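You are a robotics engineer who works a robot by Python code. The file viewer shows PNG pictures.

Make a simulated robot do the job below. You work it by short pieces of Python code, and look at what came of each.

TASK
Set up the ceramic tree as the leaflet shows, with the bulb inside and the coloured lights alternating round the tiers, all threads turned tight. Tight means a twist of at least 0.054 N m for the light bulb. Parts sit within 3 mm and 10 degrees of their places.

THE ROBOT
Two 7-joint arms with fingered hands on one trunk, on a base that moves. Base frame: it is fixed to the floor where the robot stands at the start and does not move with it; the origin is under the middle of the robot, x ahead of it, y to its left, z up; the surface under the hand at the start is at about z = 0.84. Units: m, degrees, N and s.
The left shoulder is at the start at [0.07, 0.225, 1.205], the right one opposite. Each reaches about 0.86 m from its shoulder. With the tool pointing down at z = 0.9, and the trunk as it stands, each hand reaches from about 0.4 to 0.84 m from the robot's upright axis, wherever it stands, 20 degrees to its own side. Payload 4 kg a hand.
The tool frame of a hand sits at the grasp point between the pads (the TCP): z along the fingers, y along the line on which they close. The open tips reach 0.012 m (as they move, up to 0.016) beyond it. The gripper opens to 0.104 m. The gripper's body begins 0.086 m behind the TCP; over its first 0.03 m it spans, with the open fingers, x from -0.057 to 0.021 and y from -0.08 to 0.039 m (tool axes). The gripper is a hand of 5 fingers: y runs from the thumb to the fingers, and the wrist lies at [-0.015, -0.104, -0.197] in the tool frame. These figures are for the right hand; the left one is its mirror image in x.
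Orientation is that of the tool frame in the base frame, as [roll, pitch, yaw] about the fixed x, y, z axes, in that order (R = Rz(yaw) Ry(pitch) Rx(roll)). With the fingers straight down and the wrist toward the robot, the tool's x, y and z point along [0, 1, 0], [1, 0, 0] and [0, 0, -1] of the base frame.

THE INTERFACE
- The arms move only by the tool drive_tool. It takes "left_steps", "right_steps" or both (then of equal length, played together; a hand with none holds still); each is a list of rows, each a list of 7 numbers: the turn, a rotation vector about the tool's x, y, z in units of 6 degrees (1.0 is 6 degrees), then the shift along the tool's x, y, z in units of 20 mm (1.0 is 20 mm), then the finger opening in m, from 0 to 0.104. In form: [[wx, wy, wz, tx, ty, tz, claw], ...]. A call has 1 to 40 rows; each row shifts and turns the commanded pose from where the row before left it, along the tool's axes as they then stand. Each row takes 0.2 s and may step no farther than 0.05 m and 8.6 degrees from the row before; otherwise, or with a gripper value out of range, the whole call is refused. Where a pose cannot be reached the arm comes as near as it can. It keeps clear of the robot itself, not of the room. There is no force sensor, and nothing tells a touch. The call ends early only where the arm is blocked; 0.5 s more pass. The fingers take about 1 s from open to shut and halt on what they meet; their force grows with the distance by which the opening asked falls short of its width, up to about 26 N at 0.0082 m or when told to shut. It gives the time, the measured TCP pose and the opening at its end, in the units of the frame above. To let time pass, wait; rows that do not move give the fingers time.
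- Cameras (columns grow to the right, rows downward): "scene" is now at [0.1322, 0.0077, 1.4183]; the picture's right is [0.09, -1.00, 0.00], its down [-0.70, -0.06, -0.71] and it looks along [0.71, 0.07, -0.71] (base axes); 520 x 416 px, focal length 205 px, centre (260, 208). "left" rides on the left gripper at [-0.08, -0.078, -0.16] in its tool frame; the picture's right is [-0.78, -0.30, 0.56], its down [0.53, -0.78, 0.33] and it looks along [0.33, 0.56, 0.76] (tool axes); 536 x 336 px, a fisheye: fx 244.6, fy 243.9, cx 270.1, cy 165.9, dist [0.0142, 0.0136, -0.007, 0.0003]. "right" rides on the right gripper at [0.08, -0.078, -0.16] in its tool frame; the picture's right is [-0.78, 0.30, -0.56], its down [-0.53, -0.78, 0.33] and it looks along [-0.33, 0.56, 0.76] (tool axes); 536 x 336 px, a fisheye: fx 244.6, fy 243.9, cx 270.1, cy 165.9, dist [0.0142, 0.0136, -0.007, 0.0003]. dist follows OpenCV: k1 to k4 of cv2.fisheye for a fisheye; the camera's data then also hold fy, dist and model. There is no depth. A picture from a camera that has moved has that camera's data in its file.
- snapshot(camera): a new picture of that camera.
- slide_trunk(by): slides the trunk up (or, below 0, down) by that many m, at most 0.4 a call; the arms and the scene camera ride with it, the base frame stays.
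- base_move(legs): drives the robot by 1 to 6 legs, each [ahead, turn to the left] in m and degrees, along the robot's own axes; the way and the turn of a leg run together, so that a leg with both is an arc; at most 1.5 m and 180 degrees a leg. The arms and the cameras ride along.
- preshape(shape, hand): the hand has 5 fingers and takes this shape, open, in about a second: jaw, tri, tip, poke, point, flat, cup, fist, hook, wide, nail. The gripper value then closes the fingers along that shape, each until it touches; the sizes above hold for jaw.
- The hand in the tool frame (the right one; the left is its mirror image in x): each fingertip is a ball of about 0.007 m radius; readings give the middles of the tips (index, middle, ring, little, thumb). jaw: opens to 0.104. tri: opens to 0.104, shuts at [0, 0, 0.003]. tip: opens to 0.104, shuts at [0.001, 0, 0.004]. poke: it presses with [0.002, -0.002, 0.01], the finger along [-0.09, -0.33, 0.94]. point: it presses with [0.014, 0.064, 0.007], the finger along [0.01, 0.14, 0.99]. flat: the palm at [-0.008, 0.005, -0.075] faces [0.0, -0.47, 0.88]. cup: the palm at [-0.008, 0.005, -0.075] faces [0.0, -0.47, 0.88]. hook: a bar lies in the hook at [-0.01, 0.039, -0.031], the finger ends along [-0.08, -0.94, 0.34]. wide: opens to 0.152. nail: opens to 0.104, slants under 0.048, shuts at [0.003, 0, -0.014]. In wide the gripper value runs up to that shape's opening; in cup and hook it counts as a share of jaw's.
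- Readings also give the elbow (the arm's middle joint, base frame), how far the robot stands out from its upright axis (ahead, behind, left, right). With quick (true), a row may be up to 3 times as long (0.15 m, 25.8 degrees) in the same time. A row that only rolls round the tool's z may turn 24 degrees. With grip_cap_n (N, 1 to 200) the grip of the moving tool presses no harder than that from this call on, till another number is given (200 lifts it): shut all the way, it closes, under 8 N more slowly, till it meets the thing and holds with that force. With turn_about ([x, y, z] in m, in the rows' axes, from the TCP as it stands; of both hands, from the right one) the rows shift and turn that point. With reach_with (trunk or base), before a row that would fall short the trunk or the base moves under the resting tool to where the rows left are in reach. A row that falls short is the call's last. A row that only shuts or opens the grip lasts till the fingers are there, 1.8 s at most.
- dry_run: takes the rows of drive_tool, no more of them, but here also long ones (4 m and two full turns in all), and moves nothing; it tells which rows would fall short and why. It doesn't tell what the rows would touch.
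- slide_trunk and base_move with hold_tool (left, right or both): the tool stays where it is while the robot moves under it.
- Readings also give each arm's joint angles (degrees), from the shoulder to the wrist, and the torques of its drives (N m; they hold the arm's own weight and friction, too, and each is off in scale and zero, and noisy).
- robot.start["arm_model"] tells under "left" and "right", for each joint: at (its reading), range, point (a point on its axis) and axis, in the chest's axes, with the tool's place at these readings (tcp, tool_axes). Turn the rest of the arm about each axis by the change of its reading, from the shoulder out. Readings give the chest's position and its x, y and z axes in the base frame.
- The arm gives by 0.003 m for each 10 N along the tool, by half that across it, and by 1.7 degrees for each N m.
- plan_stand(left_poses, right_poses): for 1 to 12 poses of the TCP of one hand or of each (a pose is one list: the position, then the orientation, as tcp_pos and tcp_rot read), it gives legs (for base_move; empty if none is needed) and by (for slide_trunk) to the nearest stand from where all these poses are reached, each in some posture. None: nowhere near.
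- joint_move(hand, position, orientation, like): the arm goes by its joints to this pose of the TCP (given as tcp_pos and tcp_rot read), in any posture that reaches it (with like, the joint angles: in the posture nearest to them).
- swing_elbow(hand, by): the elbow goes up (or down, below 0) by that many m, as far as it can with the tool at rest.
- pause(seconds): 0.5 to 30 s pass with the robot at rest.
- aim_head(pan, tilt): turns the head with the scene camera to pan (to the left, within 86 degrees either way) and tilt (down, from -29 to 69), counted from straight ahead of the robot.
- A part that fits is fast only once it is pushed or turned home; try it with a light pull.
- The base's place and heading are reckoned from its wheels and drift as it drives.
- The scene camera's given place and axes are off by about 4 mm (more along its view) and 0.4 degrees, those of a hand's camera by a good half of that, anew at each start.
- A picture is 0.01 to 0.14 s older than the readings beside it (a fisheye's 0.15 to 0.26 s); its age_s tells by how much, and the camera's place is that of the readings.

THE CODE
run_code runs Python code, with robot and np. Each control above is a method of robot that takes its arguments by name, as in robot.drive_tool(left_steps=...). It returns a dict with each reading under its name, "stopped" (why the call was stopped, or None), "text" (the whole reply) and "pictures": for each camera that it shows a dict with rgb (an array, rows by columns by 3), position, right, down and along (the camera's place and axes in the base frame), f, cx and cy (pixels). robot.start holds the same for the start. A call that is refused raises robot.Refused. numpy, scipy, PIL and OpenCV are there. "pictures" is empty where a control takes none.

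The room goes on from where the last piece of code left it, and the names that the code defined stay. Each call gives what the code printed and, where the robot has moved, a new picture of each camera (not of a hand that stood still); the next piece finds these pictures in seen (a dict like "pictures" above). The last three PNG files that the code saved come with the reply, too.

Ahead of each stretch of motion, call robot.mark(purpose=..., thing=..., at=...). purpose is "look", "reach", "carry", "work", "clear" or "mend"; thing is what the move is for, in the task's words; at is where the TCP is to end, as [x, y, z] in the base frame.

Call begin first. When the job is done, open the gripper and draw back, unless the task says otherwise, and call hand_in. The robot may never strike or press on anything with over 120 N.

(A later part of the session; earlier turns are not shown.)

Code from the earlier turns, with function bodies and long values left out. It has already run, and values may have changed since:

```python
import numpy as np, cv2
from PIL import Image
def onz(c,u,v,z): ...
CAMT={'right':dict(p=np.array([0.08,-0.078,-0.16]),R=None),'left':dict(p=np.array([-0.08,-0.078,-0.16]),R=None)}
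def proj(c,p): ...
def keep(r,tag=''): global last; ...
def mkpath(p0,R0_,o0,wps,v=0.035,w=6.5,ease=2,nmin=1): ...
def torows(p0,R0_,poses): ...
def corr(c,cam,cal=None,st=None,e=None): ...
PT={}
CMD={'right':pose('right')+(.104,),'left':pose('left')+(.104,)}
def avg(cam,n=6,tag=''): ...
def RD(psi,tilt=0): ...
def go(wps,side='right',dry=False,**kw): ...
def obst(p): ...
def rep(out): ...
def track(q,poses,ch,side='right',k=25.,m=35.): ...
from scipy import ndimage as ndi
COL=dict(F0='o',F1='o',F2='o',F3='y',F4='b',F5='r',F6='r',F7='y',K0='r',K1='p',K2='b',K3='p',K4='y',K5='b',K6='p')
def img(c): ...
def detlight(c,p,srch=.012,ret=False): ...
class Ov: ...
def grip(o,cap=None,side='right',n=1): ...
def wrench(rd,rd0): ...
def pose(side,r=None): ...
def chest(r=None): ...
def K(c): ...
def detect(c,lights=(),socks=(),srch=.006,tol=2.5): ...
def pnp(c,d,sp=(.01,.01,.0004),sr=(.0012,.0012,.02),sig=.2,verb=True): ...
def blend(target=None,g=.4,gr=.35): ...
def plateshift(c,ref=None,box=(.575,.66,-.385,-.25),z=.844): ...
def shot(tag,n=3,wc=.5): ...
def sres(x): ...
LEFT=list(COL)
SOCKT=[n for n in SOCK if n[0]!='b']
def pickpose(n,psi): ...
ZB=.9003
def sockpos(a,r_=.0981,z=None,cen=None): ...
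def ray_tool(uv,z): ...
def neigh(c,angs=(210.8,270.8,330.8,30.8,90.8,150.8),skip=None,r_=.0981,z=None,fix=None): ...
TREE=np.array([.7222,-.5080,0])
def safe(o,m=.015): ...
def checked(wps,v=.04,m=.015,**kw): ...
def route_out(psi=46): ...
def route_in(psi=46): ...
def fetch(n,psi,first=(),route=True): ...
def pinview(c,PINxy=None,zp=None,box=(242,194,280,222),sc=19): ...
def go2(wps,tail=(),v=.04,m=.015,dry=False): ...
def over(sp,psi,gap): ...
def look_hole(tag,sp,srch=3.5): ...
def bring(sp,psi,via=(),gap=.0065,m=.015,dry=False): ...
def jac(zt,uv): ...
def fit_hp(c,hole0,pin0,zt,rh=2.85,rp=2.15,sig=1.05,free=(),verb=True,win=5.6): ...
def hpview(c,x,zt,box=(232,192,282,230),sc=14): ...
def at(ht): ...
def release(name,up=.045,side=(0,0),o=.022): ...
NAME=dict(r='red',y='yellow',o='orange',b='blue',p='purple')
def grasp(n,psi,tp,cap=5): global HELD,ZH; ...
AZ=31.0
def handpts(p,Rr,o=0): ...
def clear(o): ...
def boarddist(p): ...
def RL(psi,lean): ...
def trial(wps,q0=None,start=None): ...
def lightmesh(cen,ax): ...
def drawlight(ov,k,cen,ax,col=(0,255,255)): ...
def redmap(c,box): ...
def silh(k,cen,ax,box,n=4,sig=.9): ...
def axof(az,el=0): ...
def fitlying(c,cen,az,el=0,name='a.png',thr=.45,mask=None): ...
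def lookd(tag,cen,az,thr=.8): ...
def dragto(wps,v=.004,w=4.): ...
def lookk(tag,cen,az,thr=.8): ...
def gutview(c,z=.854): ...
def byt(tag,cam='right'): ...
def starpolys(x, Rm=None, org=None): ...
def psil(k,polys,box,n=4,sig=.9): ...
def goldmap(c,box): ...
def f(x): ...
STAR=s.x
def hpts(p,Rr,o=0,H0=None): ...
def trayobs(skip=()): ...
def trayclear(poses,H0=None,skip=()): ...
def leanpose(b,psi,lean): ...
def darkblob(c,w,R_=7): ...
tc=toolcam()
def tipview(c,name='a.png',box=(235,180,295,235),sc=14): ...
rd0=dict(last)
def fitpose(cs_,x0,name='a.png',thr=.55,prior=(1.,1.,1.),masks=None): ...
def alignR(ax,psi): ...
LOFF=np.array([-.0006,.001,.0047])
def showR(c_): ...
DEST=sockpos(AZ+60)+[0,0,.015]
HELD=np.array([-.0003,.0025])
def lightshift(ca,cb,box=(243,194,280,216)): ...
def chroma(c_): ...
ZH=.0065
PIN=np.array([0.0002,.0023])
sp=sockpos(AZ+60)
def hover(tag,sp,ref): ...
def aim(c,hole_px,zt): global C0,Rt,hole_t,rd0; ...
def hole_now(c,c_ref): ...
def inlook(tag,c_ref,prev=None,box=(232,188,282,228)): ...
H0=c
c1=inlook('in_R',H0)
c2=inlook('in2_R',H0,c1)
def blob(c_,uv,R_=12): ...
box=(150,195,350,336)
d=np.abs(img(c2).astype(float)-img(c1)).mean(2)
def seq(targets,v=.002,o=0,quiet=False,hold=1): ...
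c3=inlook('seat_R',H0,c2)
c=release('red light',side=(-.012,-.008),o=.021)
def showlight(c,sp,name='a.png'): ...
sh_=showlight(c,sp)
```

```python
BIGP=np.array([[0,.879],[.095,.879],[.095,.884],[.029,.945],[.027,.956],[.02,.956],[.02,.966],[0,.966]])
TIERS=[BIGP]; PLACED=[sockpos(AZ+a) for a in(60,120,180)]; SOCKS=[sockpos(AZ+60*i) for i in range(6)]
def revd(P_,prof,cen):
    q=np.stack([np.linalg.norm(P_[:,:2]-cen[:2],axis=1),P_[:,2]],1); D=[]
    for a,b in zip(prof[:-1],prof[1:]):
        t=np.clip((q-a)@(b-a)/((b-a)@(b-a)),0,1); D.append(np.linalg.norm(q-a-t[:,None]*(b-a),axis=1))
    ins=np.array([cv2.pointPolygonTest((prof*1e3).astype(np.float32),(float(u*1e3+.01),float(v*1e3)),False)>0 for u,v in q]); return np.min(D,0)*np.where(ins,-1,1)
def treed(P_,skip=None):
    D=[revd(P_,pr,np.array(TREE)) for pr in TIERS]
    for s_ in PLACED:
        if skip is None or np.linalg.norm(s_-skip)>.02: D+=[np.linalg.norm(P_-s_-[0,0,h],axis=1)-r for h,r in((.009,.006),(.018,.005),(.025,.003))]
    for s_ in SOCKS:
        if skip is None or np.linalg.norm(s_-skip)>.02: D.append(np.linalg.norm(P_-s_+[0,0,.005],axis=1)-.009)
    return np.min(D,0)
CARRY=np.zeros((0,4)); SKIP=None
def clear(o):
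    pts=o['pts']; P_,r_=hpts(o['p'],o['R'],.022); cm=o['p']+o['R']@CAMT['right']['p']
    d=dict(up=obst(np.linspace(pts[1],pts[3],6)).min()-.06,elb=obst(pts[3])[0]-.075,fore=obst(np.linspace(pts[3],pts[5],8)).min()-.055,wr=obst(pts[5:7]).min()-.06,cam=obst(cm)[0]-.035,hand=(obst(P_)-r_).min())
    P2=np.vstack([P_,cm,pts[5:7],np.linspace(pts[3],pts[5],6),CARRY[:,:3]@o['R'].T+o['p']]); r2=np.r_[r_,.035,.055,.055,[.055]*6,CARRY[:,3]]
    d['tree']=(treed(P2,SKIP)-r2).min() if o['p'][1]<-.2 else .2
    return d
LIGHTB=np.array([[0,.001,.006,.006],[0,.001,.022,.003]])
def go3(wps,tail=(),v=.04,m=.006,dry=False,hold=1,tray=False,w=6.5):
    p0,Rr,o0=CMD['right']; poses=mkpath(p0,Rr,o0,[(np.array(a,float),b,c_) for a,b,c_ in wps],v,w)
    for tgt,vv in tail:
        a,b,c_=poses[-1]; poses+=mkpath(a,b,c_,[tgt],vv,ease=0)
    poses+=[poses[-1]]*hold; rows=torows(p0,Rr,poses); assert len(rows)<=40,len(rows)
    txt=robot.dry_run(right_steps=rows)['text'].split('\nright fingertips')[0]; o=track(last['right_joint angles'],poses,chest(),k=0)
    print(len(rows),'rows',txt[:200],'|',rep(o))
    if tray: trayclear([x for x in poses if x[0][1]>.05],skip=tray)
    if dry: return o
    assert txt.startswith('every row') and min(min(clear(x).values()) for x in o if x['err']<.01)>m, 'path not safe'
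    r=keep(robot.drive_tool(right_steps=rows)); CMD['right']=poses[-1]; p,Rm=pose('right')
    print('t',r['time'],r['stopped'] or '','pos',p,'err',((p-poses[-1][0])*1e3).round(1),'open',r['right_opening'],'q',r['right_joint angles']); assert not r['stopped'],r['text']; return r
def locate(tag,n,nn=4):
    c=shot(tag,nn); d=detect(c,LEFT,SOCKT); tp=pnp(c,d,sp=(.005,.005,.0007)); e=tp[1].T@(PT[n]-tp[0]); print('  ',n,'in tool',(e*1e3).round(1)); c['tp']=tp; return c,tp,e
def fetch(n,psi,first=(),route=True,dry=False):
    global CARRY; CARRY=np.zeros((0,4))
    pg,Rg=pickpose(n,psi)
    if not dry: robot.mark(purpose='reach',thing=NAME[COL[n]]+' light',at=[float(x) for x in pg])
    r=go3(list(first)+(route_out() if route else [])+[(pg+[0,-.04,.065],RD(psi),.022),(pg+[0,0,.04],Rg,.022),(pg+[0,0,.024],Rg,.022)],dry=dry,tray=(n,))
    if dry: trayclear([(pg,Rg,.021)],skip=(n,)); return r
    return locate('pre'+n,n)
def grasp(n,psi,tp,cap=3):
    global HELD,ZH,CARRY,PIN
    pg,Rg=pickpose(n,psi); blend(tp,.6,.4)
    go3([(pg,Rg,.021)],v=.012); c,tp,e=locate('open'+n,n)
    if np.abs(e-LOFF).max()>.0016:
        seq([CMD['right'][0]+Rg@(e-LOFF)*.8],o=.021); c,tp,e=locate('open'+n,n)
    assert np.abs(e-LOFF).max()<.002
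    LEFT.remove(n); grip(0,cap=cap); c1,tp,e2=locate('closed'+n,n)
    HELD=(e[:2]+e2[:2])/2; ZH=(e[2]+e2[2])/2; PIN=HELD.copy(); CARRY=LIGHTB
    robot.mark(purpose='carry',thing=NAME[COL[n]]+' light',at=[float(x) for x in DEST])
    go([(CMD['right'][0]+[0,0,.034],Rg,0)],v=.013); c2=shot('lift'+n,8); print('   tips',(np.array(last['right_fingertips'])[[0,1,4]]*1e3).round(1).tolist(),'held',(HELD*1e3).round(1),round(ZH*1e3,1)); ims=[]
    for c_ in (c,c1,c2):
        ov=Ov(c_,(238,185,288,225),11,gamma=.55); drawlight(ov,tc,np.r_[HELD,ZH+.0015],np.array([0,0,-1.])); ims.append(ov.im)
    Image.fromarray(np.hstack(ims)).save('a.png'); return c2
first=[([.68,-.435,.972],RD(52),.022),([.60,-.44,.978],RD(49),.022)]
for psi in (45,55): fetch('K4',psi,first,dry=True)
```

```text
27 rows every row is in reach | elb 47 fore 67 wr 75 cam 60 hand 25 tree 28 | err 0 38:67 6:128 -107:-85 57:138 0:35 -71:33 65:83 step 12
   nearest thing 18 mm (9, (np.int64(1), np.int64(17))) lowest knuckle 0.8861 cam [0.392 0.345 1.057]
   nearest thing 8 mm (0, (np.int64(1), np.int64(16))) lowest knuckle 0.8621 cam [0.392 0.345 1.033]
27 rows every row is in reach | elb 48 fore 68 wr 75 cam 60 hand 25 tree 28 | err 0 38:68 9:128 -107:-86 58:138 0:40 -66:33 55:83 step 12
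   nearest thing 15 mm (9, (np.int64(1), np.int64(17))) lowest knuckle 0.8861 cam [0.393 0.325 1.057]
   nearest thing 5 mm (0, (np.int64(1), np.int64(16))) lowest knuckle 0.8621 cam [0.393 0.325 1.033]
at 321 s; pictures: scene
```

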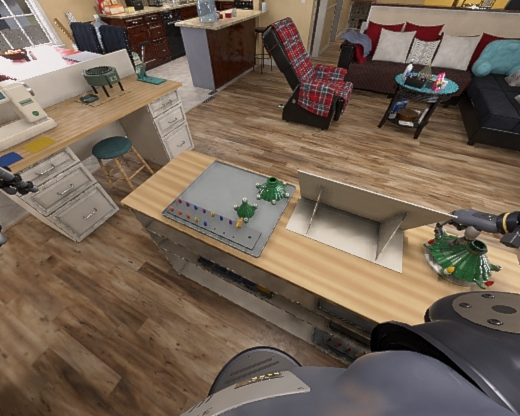

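```python
DEST=sockpos(AZ)+[0,0,.0155]
c,tp,e=fetch('K4',48,first); print(last['right_elbow'])
cl=grasp('K4',48,tp)
```

```text
27 rows every row is in reach | elb 47 fore 67 wr 75 cam 60 hand 25 tree 28 | err 0 38:67 7:128 -107:-86 58:138 0:36 -69:33 62:83 step 12
   nearest thing 17 mm (9, (np.int64(1), np.int64(17))) lowest knuckle 0.8861 cam [0.392 0.339 1.057]
t 326.6  pos [0.5021 0.343  0.8964] err [-3.   0.1 -0.7] open 0.0217 q [65.1, 6.8, -85.8, 57.8, 35.4, -56.5, 62.2]
pnp n 13 d mm [ 2.1 -1.3  0.2] deg [ 0.02  0.02 -0.07] rms px 0.27
   K4 in tool [-0.4  1.3 28.9]
[0.4621, -0.0475, 1.1637]
6 rows every row is in reach | elb 103 fore 120 wr 205 cam 332 hand 248 tree 200 | err 0 63:65 5:7 -87:-86 54:57 34:35 -56:-53 62:62 step 1
t 327.8  pos [0.5031 0.3434 0.8733] err [-2.   0.5  0.2] open 0.0215 q [63.0, 5.3, -86.1, 54.0, 33.9, -53.5, 62.2]
pnp n 12 d mm [ 2.5 -0.1  0.5] deg [ 0.08  0.02 -0.1 ] rms px 0.34
   K4 in tool [-0.7  0.8  5.2]
t 329.1 open 0.0041 tips [[9.0, 8.7, 3.9], [-8.2, 10.7, 4.1], [-0.1, -9.5, 3.4]] 
pnp n 12 d mm [ 1.2 -0.  -0.2] deg [ 0.03  0.02 -0.07] rms px 0.27
   K4 in tool [-1.   1.   4.8]
t 330.5 stopped None pos [0.5025 0.343  0.9077] err mm [-2.6  0.1  0.6] deg [-0.   0.   0.4] open 0.0017 q [65.3, 7.5, -84.5, 59.4, 35.3, -57.7, 61.1]
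   tips [[9.0, 8.7, 3.9], [-7.8, 9.9, 5.1], [0.0, -10.2, 4.2]] held [-0.8  0.9] 5.0
at 331 s; pictures: scene, right, a.png
```

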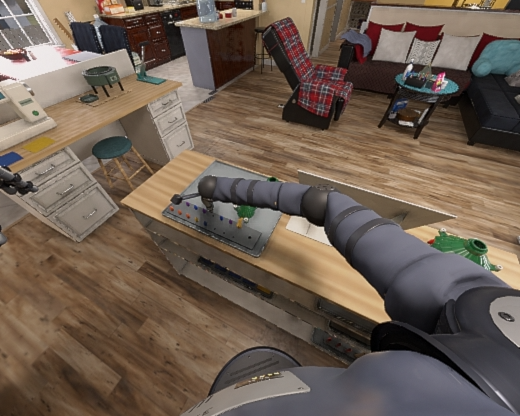

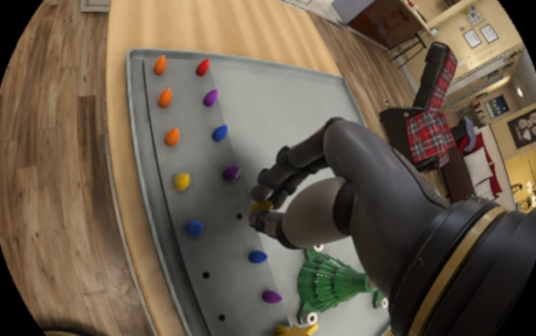

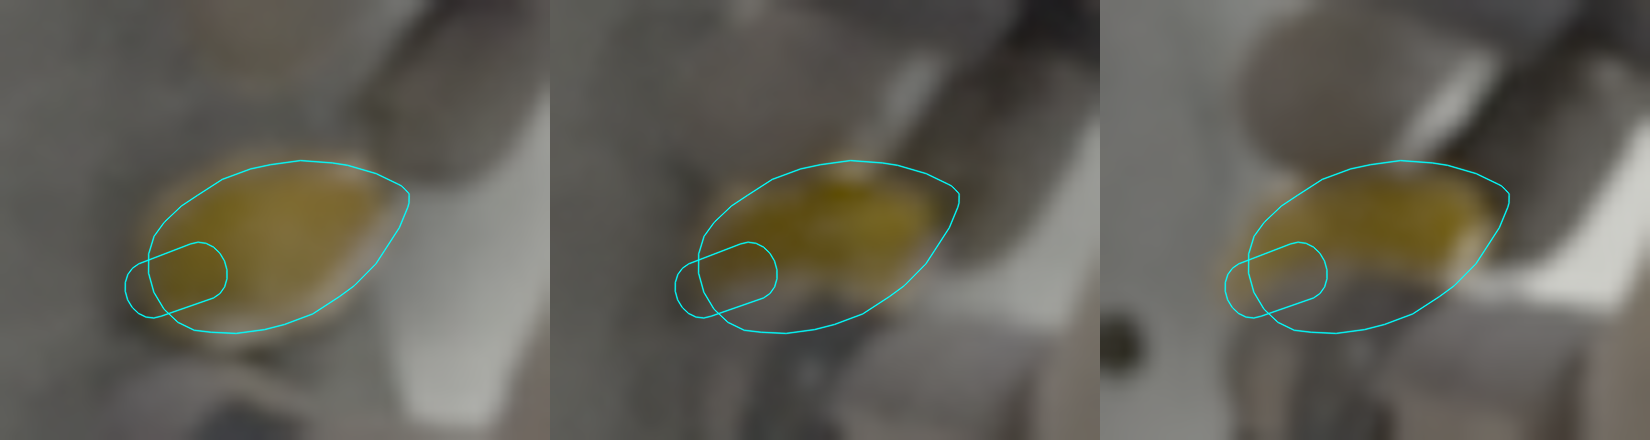

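```python
PIN=np.array([.0002,.001]); sp=sockpos(AZ); SKIP=sp
def carrypath(sp,psi,via,gap=.006):
    pa,Ra=over(sp,psi,gap); p=CMD['right'][0]
    return [([min(p[0],.5),p[1]-.06,.95],RD(47),0),([.512,-.05,.96],RD(46),0),([.522,-.31,.97],RD(45),0)]+list(via)+[(pa+[0,0,.022],Ra,0)],[((pa,Ra,0),.006)]
for psi in (15,30,45):
    via=[([.60,-.44,1.0],RD(42),0),([.72,-.47,1.012],RD((40+psi)/2),0),([.79,-.46,.985],RD(psi),0)]
    o=go3(*carrypath(sp,psi,via),dry=True); print({k:round(v*1e3) for k,v in clear(o[-1]).items()},o[-1]['q'].round())
```

```text
34 rows every row is in reach | elb 46 fore 66 wr 90 cam 27 hand 55 tree 14 | err 0 -1:66 9:130 -106:-56 63:139 -3:35 -72:22 62:121 step 13
{'up': 235, 'elb': 220, 'fore': 92, 'wr': 90, 'cam': 27, 'hand': 100, 'tree': 14} [ -1.  97. -56.  63.  -3.  16. 121.]
34 rows every row is in reach | elb 46 fore 66 wr 96 cam 42 hand 55 tree 14 | err 0 18:66 9:130 -106:-69 53:139 -6:35 -72:31 62:109 step 11
{'up': 219, 'elb': 204, 'fore': 109, 'wr': 109, 'cam': 42, 'hand': 96, 'tree': 14} [ 18.  93. -70.  53.  -5.  31. 106.]
34 rows every row is in reach | elb 46 fore 66 wr 96 cam 68 hand 55 tree 14 | err 0 27:66 9:130 -106:-73 39:139 -10:35 -72:48 62:97 step 12
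{'up': 188, 'elb': 173, 'fore': 113, 'wr': 126, 'cam': 68, 'hand': 91, 'tree': 14} [ 27.  87. -74.  39.  -8.  48.  94.]
at 331 s; pictures: scene
```

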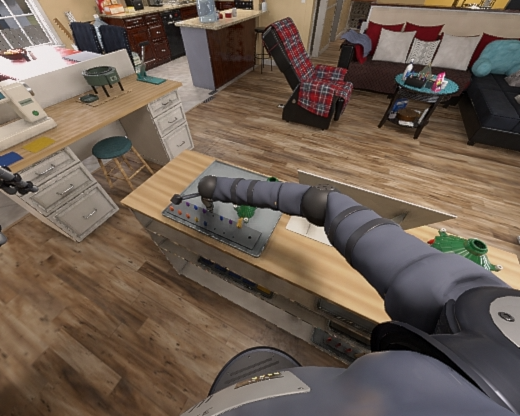

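```python
psi=33; via=[([.60,-.44,1.0],RD(42),0),([.72,-.47,1.012],RD(37),0),([.79,-.46,.985],RD(psi),0)]
go3(*carrypath(sp,psi,via)); c,st=hover('h_K4',sp,cl)
```

```text
34 rows every row is in reach | elb 46 fore 66 wr 96 cam 47 hand 55 tree 14 | err 0 21:66 9:130 -106:-71 51:139 -7:35 -72:34 62:106 step 11
t 337.5  pos [ 0.8085 -0.4563  0.9291] err [ 2.9  1.9 -1.7] open 0.0018 q [18.6, 90.6, -68.9, 49.5, -5.5, 34.6, 103.3]
plate [0. 0. 0.] 0.63 gap 4.1 pred hole px [246.2 213.8] pin px [250.1 210.2]
at 338 s; pictures: scene, right, a.png
```

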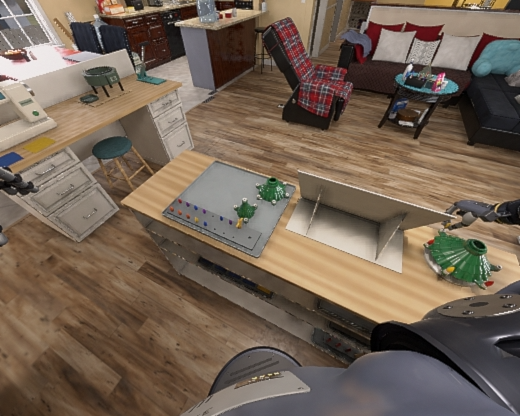

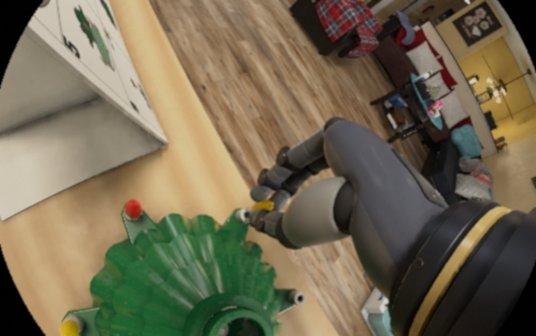

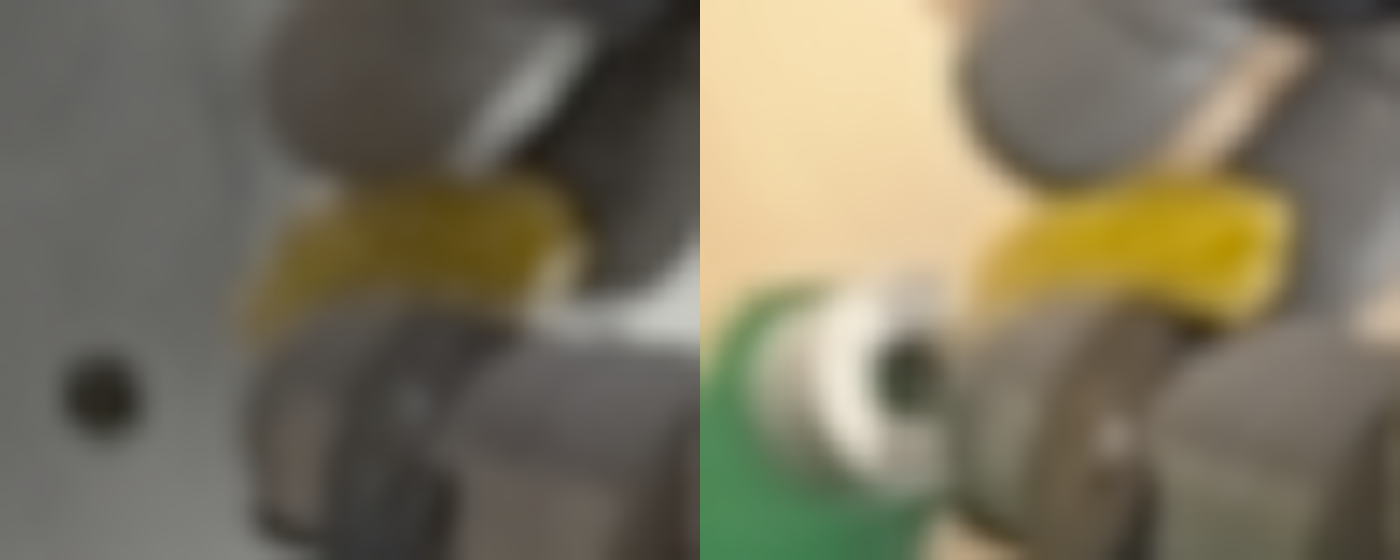

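```python
zt=st[2]; x=fit_hp(c,np.array([246.6,214.3]),None,zt,rh=3.0,sig=.95,win=4.2); print(neigh(c,angs=[AZ+60*i for i in range(6)]),(onz(K(c),*x[:2],ZB)-sp)*1e3)
H0=c; pinpx=np.array([250.6,210.9]); zp=ZH+.0195; x[2:4]=pinpx; Image.fromarray(hpview(c,x,zt)).save('b.png'); print('hole',ray_tool(x[:2],zt)*1e3,'pin',ray_tool(pinpx,zp)*1e3)
aim(c,x[:2],zt); seq([at(ray_tool(pinpx,zp+.0025)),at(ray_tool(pinpx,zp-.0015))]); c1=inlook('in_K4',H0); print(lightshift(H0,c1,(256,196,278,210)))
```

```text
hole [246.52 214.48] pin [0. 0.] r [3.   2.15 0.95] rms 6.1
{331.0: array([ 1. , -1.3])} [-0.026  -0.6716  0.    ]
hole [ 0.2202 -2.5546 28.6072] pin [-0.465   0.6837 24.509 ]
t 339.4  pos [ 0.8054 -0.458   0.9232] err [ 2.   1.6 -2. ]
hole in tool [-0.3  0.8 22.7] F [-0.3 -0.8  0.5] open 0.0041
(array([ 0.23, -0.12]), np.float32(0.5), 0.998)
at 339 s; pictures: scene, right, b.png, a.png
```

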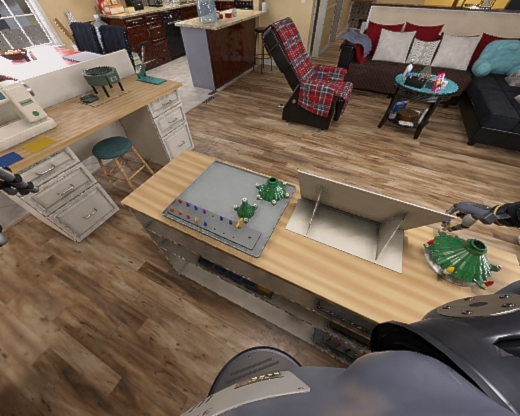

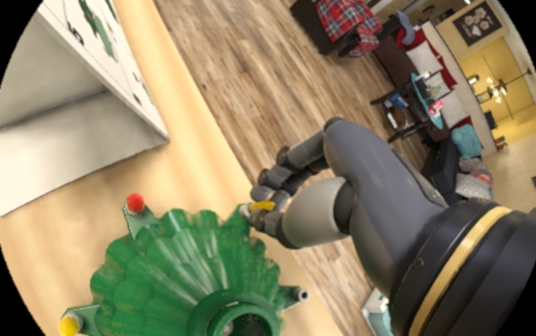

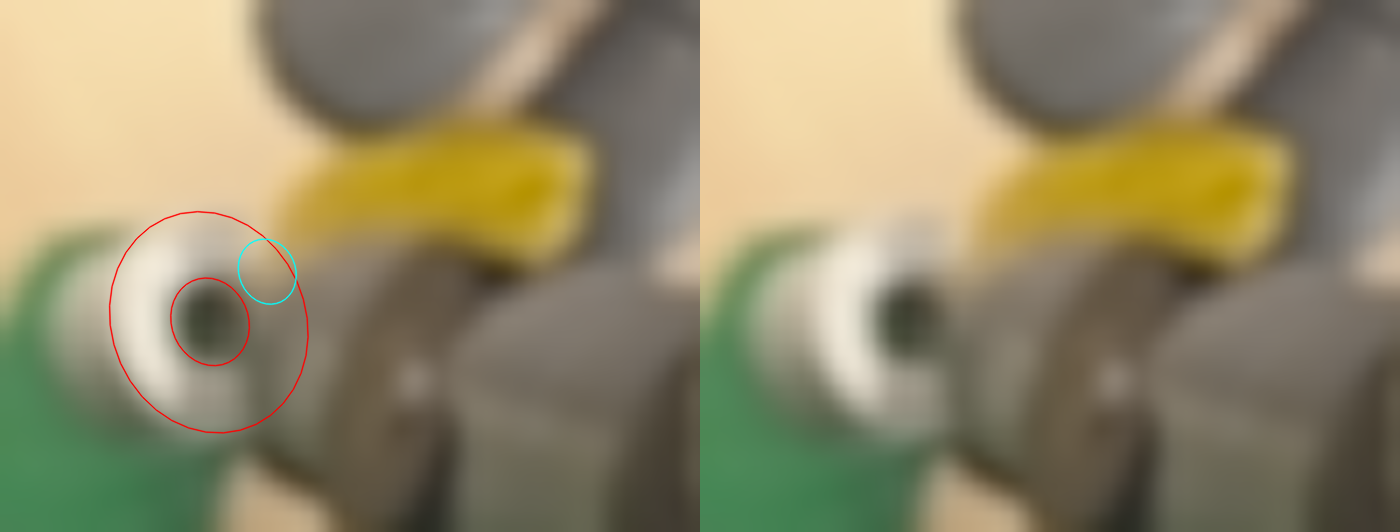

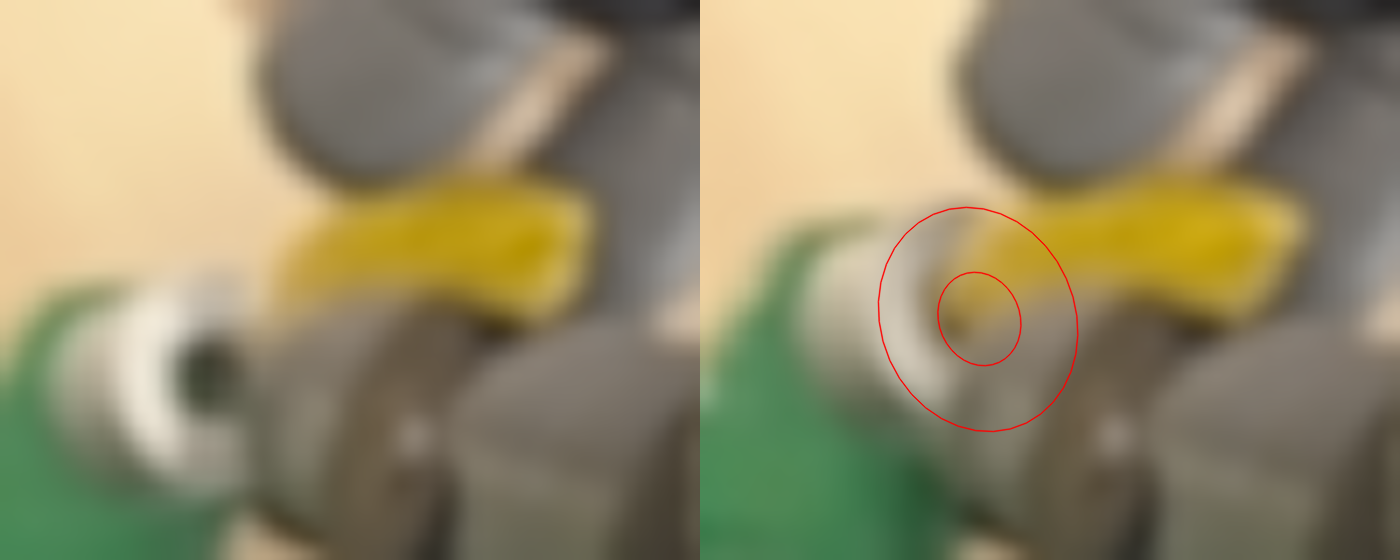

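```python
robot.mark(purpose='work',thing='yellow light',at=[float(x) for x in DEST])
seq([at(np.array([-.0006,.0009,.0148]))]); c2=inlook('seat_K4',H0,c1); print(lightshift(c1,c2,(256,196,278,210)))
```

```text
t 340.9  pos [ 0.8045 -0.4576  0.9158] err [ 2.3  1.8 -1.2]
hole in tool [-1.4  1.3 14.8] F [-1.5 -0.9 -2.8] open 0.0047
(array([ 0.34, -0.17]), np.float32(-3.0), 0.998)
at 341 s; pictures: scene, right, a.png
```

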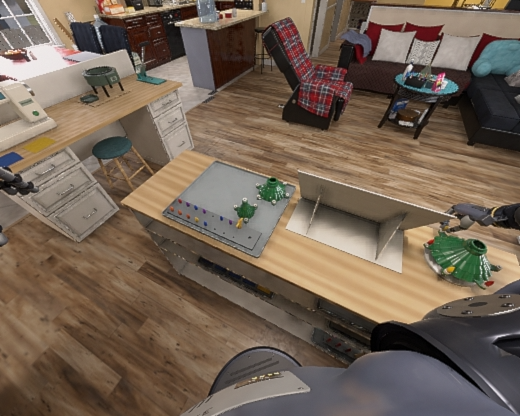

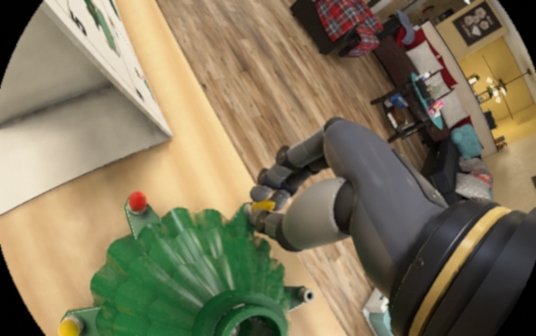

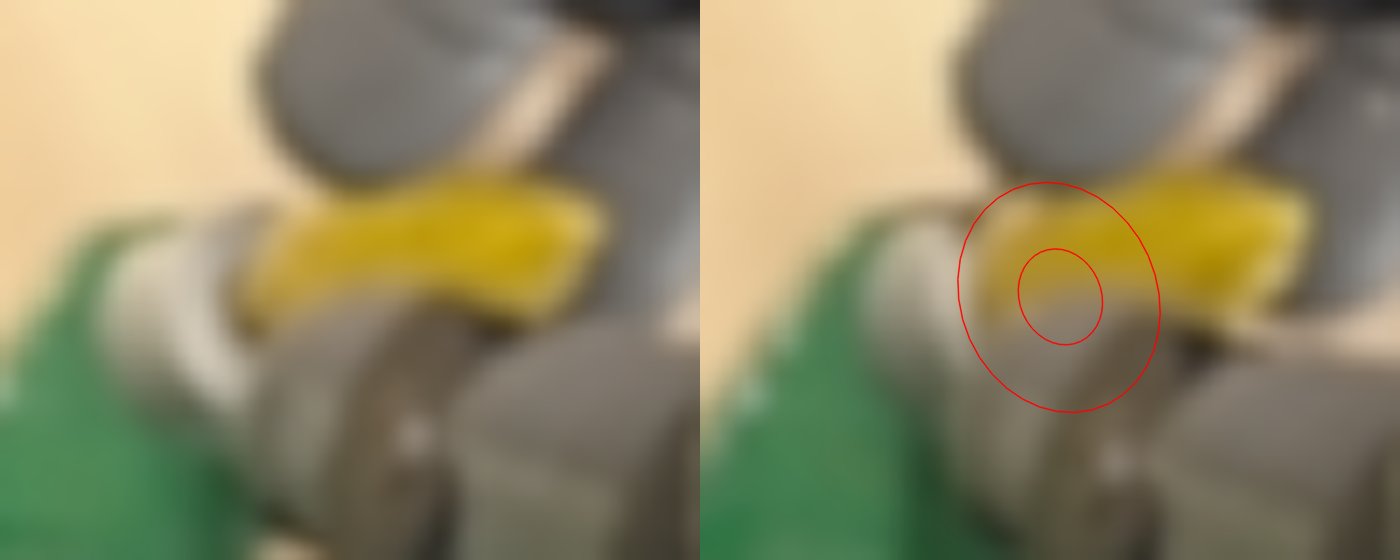

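```python
CARRY=np.zeros((0,4)); c=release('yellow light',up=.05,side=(-.006,0),o=.021); PLACED.append(sp); SKIP=None
sh_=showlight(c,sp); print(sh_,neigh(c,angs=[AZ+60*i for i in range(6)],fix=sh_))
first=[([.785,-.46,.995],RD(33),.022),([.72,-.465,1.005],RD(37),.022),([.60,-.44,.99],RD(42),.022)]
for psi in (48,58): fetch('F3',psi,first,dry=True)
```

```text
t 344.0  [ 0.7977 -0.4576  0.9663] 0.0205
[0. 0. 0.] {331.0: array([ 0.2, -0.1])}
31 rows every row is in reach | elb 53 fore 73 wr 92 cam 54 hand 55 tree 30 | err 0 18:70 -4:128 -108:-70 48:138 -2:38 -72:33 66:104 step 13
   nearest thing 17 mm (10, (np.int64(1), np.int64(5))) lowest knuckle 0.8861 cam [0.342 0.38  1.057]
   nearest thing 7 mm (0, (np.int64(1), np.int64(4))) lowest knuckle 0.8621 cam [0.342 0.38  1.033]
31 rows every row is in reach | elb 54 fore 74 wr 92 cam 54 hand 55 tree 30 | err 0 18:71 -1:128 -108:-70 50:138 -2:43 -67:33 55:104 step 13
   nearest thing 15 mm (10, (np.int64(1), np.int64(5))) lowest knuckle 0.8861 cam [0.344 0.361 1.057]
   nearest thing 4 mm (0, (np.int64(1), np.int64(4))) lowest knuckle 0.8621 cam [0.344 0.361 1.033]
at 344 s; pictures: scene, right, a.png
```

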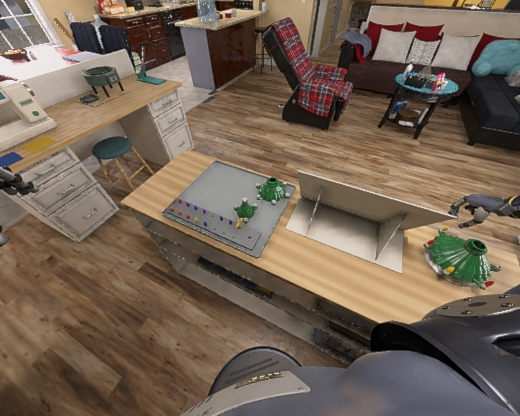

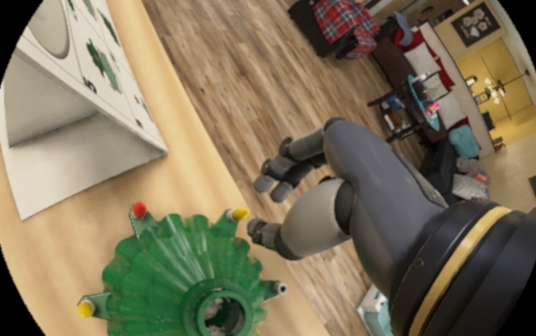

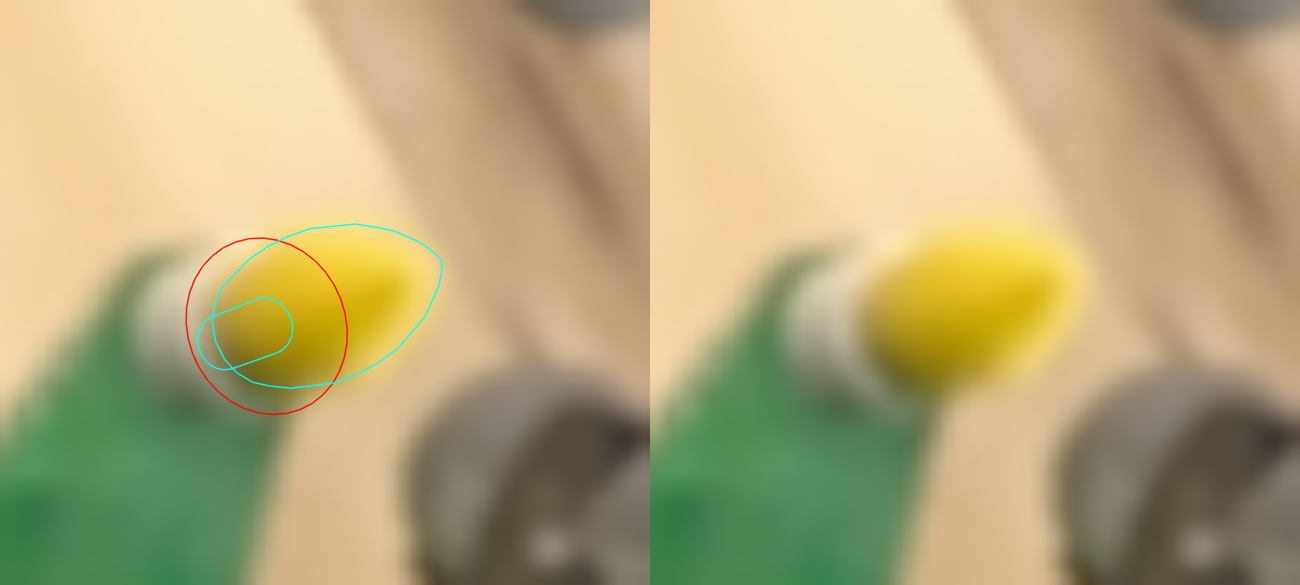

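```python
sp=sockpos(AZ+240); DEST=sp+[0,0,.0155]
c,tp,e=fetch('F3',50,first)
cl=grasp('F3',50,tp)
SKIP=sp
for psi in (0,15,30):
    via=[([.575,-.50,.985],RD((45+psi)/2),0),([.67,-.605,.975],RD(psi),0)]
    o=go3(*carrypath(sp,psi,via),dry=True); print({k:round(v*1e3) for k,v in clear(o[-1]).items()},o[-1]['q'].round())
```

```text
31 rows every row is in reach | elb 53 fore 73 wr 92 cam 54 hand 55 tree 30 | err 0 18:70 -3:128 -108:-70 49:138 -2:39 -71:33 64:104 step 13
   nearest thing 16 mm (10, (np.int64(1), np.int64(5))) lowest knuckle 0.8861 cam [0.342 0.376 1.057]
t 350.4  pos [0.4535 0.3849 0.898 ] err [-1.1  1.   0.9] open 0.0218 q [65.5, -3.2, -86.8, 48.8, 35.4, -55.5, 61.6]
pnp n 12 d mm [-0.   0.1  0.8] deg [-0.    0.02  0.05] rms px 0.35
   F3 in tool [-1.9  0.8 30.9]
6 rows every row is in reach | elb 143 fore 162 wr 266 cam 393 hand 307 tree 200 | err 0 63:65 -5:-3 -88:-87 44:48 35:35 -55:-52 61:62 step 2
t 352.3  pos [0.4535 0.384  0.8721] err [-1.1  0.1 -1. ] open 0.0218 q [63.2, -4.6, -87.1, 44.6, 33.9, -52.1, 61.4]
pnp n 8 d mm [1.8 0.  0.1] deg [0.11 0.04 0.02] rms px 0.53
   F3 in tool [-0.2  0.4  3.9]
t 353.6 open 0.0036 tips [[8.8, 9.1, 4.1], [-9.4, 8.5, 4.6], [-0.3, -10.9, 2.6]] 
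pnp n 8 d mm [ 2.1 -0.4  0. ] deg [ 0.05  0.03 -0.08] rms px 0.31
   F3 in tool [0.4 0.5 3.8]
t 354.9 stopped None pos [0.4533 0.3833 0.9064] err mm [-1.3 -0.6 -0.7] deg [ 0.1 -0.1  0.2] open 0.002 q [65.6, -2.1, -85.4, 51.1, 34.7, -57.1, 61.4]
   tips [[8.8, 9.1, 4.1], [-9.4, 8.5, 4.6], [-0.1, -11.8, 3.6]] held [0.1 0.4] 3.8
36 rows every row is in reach | elb 47 fore 67 wr 96 cam 131 hand 71 tree 17 | err 0 44:67 -0:133 -118:-85 54:139 4:35 -75:18 63:104 step 12
{'up': 291, 'elb': 276, 'fore': 200, 'wr': 203, 'cam': 131, 'hand': 221, 'tree': 17} [  50.  104. -118.   62.   25.   18.  100.]
35 rows every row is in reach | elb 47 fore 67 wr 96 cam 154 hand 71 tree 16 | err 0 49:67 -0:133 -129:-85 52:139 4:35 -75:33 63:95 step 12
{'up': 275, 'elb': 260, 'fore': 214, 'wr': 221, 'cam': 155, 'hand': 221, 'tree': 16} [  61.  102. -129.   52.   23.   33.   91.]
35 rows every row is in reach | elb 47 fore 67 wr 96 cam 178 hand 70 tree 16 | err 0 49:71 -0:132 -146:-85 38:139 3:41 -75:53 63:85 step 12
{'up': 229, 'elb': 214, 'fore': 202, 'wr': 237, 'cam': 183, 'hand': 213, 'tree': 16} [  60.   93. -146.   38.   41.   53.   76.]
at 355 s; pictures: scene, right, a.png
```

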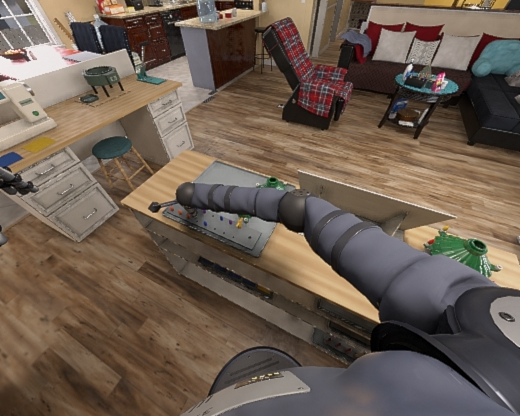

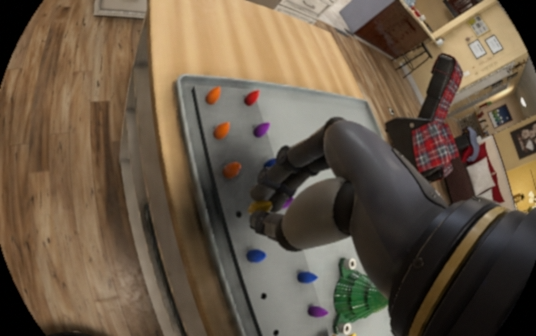

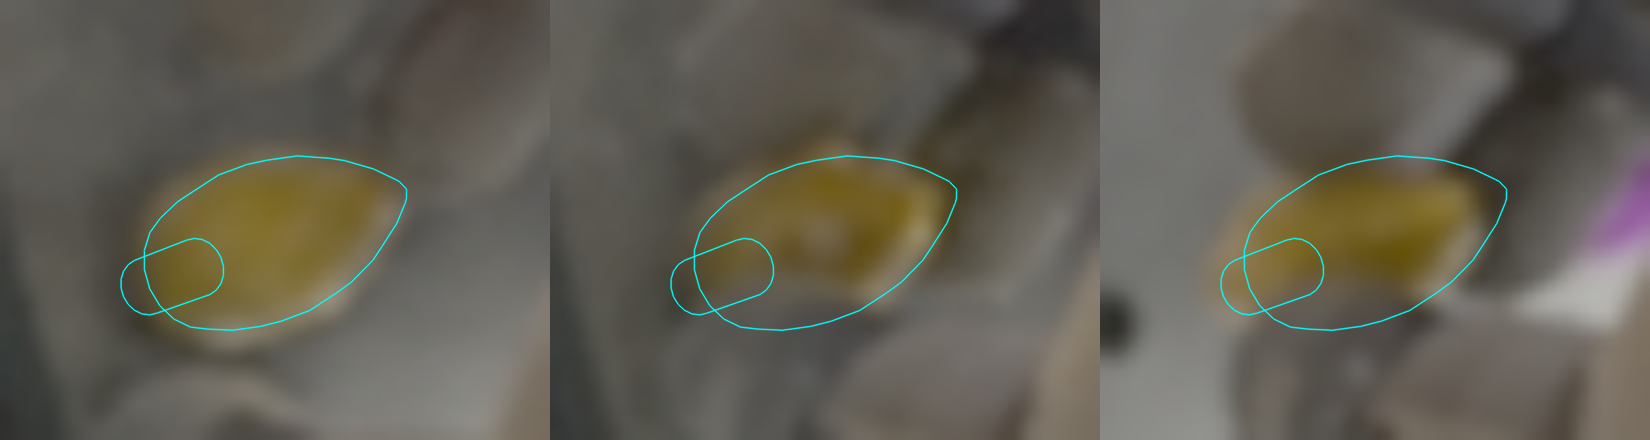

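```python
ZH=.005; PIN=np.array([.0007,.0008]); psi=8; via=[([.575,-.50,.985],RD(27),0),([.67,-.605,.975],RD(psi),0)]
go3(*carrypath(sp,psi,via,gap=.007)); c,st=hover('h_F3',sp,cl); zt=st[2]; print(neigh(c,angs=[AZ+60*i for i in range(6)]))
```

```text
35 rows every row is in reach | elb 47 fore 67 wr 96 cam 143 hand 71 tree 19 | err 0 49:67 -0:133 -123:-85 54:139 4:35 -75:26 63:100 step 12
t 362.7  pos [ 0.725  -0.6071  0.9286] err [ 1.8 -0.2 -3.2] open 0.0 q [54.0, 102.4, -123.3, 56.2, 27.1, 26.9, 93.1]
plate [0. 0. 0.] 0 gap 3.5 pred hole px [247. 213.] pin px [249.6 210.2]
{331.0: array([-2.3,  0.9])}
at 363 s; pictures: scene, right, a.png
```

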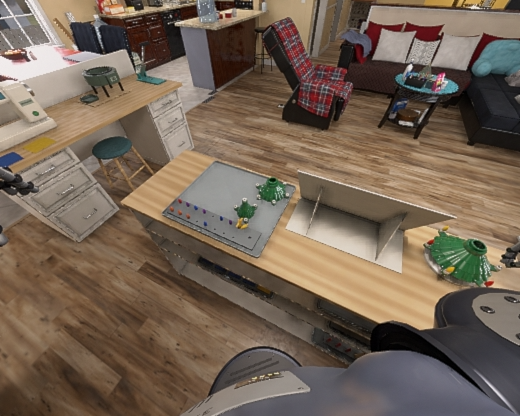

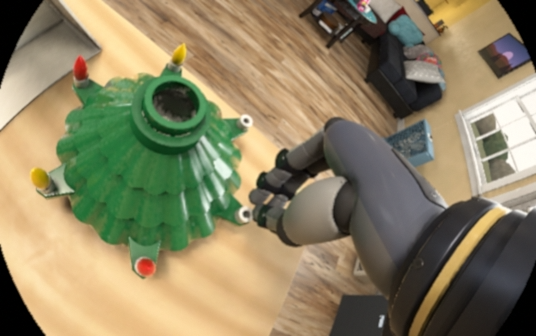

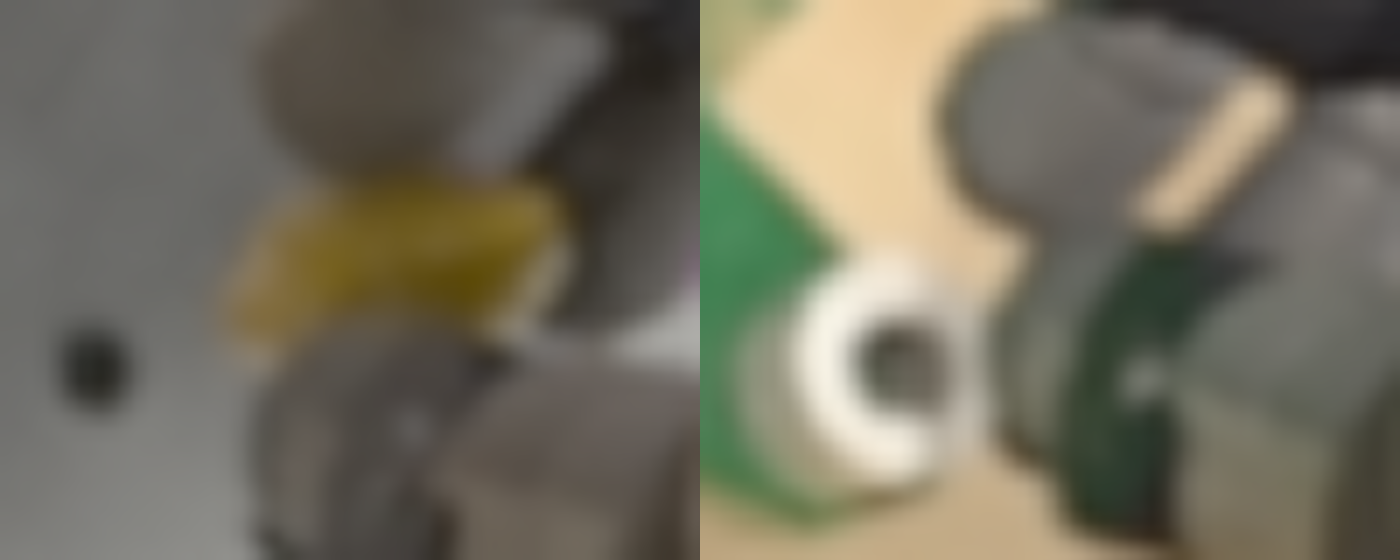

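```python
S=avg('scene',12,'drop2'); ks=corr(S,'scene')
ov=Ov(S,(195,185,285,265),13,gamma=.8); Image.fromarray(ov.im).save('a.png'); HF3=c
rows=[]
for ids in (('openK4','closedK4','liftK4'),('openF3','closedF3','liftF3')):
    rows.append(np.hstack([Ov(byt(t),(238,185,288,225),11,gamma=.5).im for t in ids]))
Image.fromarray(np.vstack(rows)).save('b.png')
```

```text
at 363 s; pictures: a.png, b.png
```

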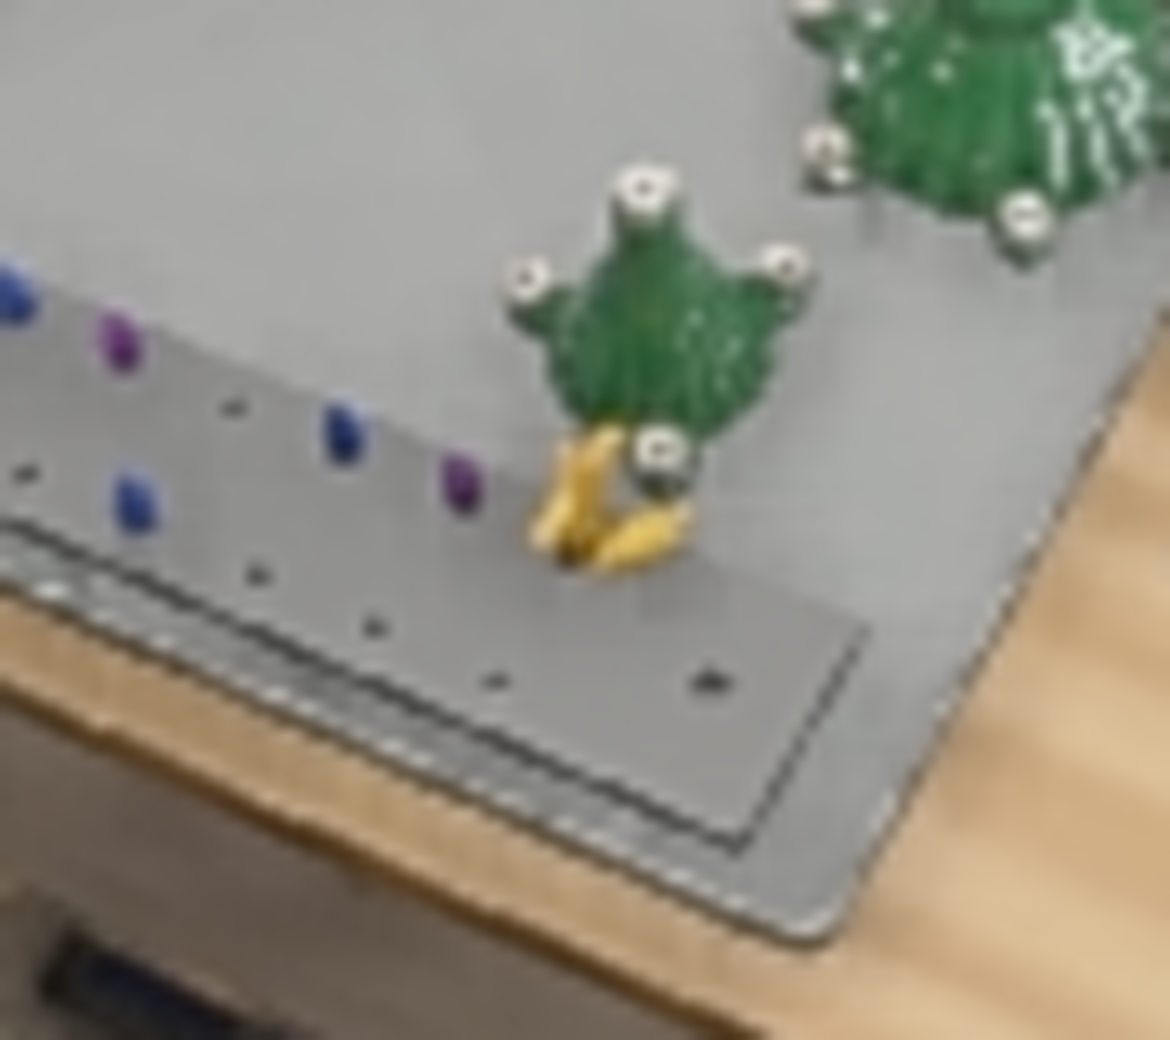

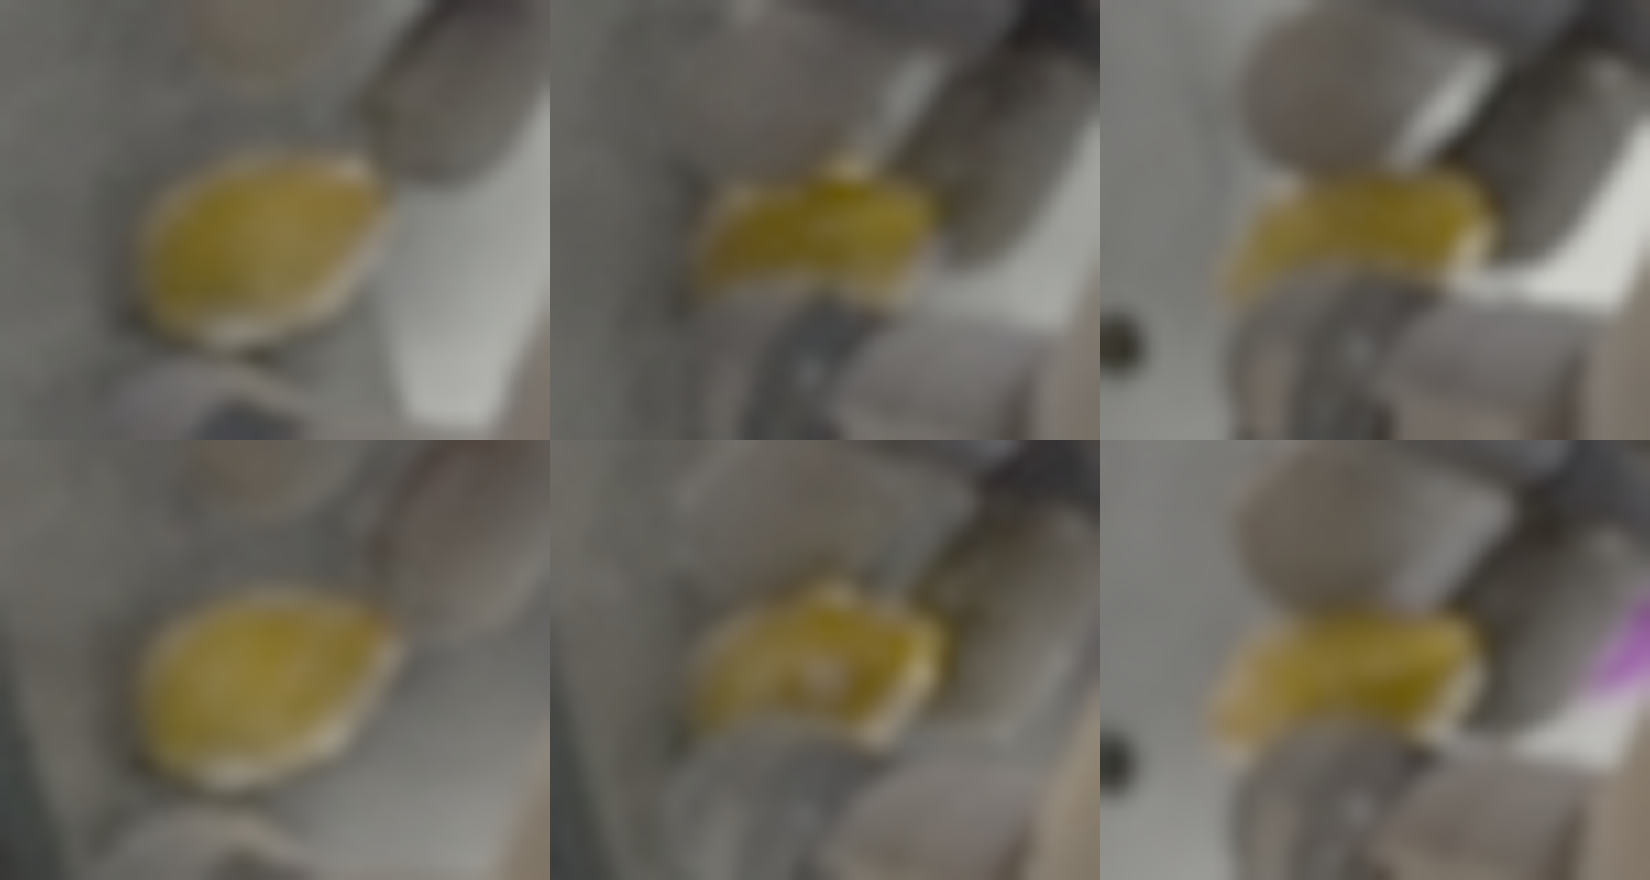

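```python
def scenecam(S):
    ks=dict(corr(S,'scene')); off=[]
    for n in LEFT:
        q=detlight(ks,PT[n],.008)
        if q is not None: off.append(q-proj(ks,PT[n]))
    o_=np.median(off,0); ks['cx']=ks['cx']+o_[0]; ks['cy']=ks['cy']+o_[1]; return ks
ks=scenecam(S); A_=onz(ks,195+596/13-.5,185+570/13-.5,.863); B_=onz(ks,195+693/13-.5,185+513/13-.5,.863); print(A_,B_,np.linalg.norm(A_-B_),np.degrees(np.arctan2(*(B_-A_)[[1,0]])))
box=(228,208,258,238); ov=Ov(S,box,26,gamma=.8)
for P_ in starpolys(STAR):
    h=cv2.convexHull(ov.px(proj(ks,P_)).astype(np.float32))[:,0]; cv2.polylines(ov.im,[np.round(h*16).astype(np.int32)],True,(0,0,255),1,cv2.LINE_AA,4)
drawlight(ov,ks,(A_+B_)/2,B_-A_); Image.fromarray(np.hstack([ov.im,Ov(byt('drop','scene'),box,26,gamma=.8).im])).save('a.png')
```

```text
[0.5014 0.2095 0.863 ] [0.5325 0.1941 0.863 ] 0.03469354247533495 -26.364097144003555
at 363 s; pictures: a.png
```

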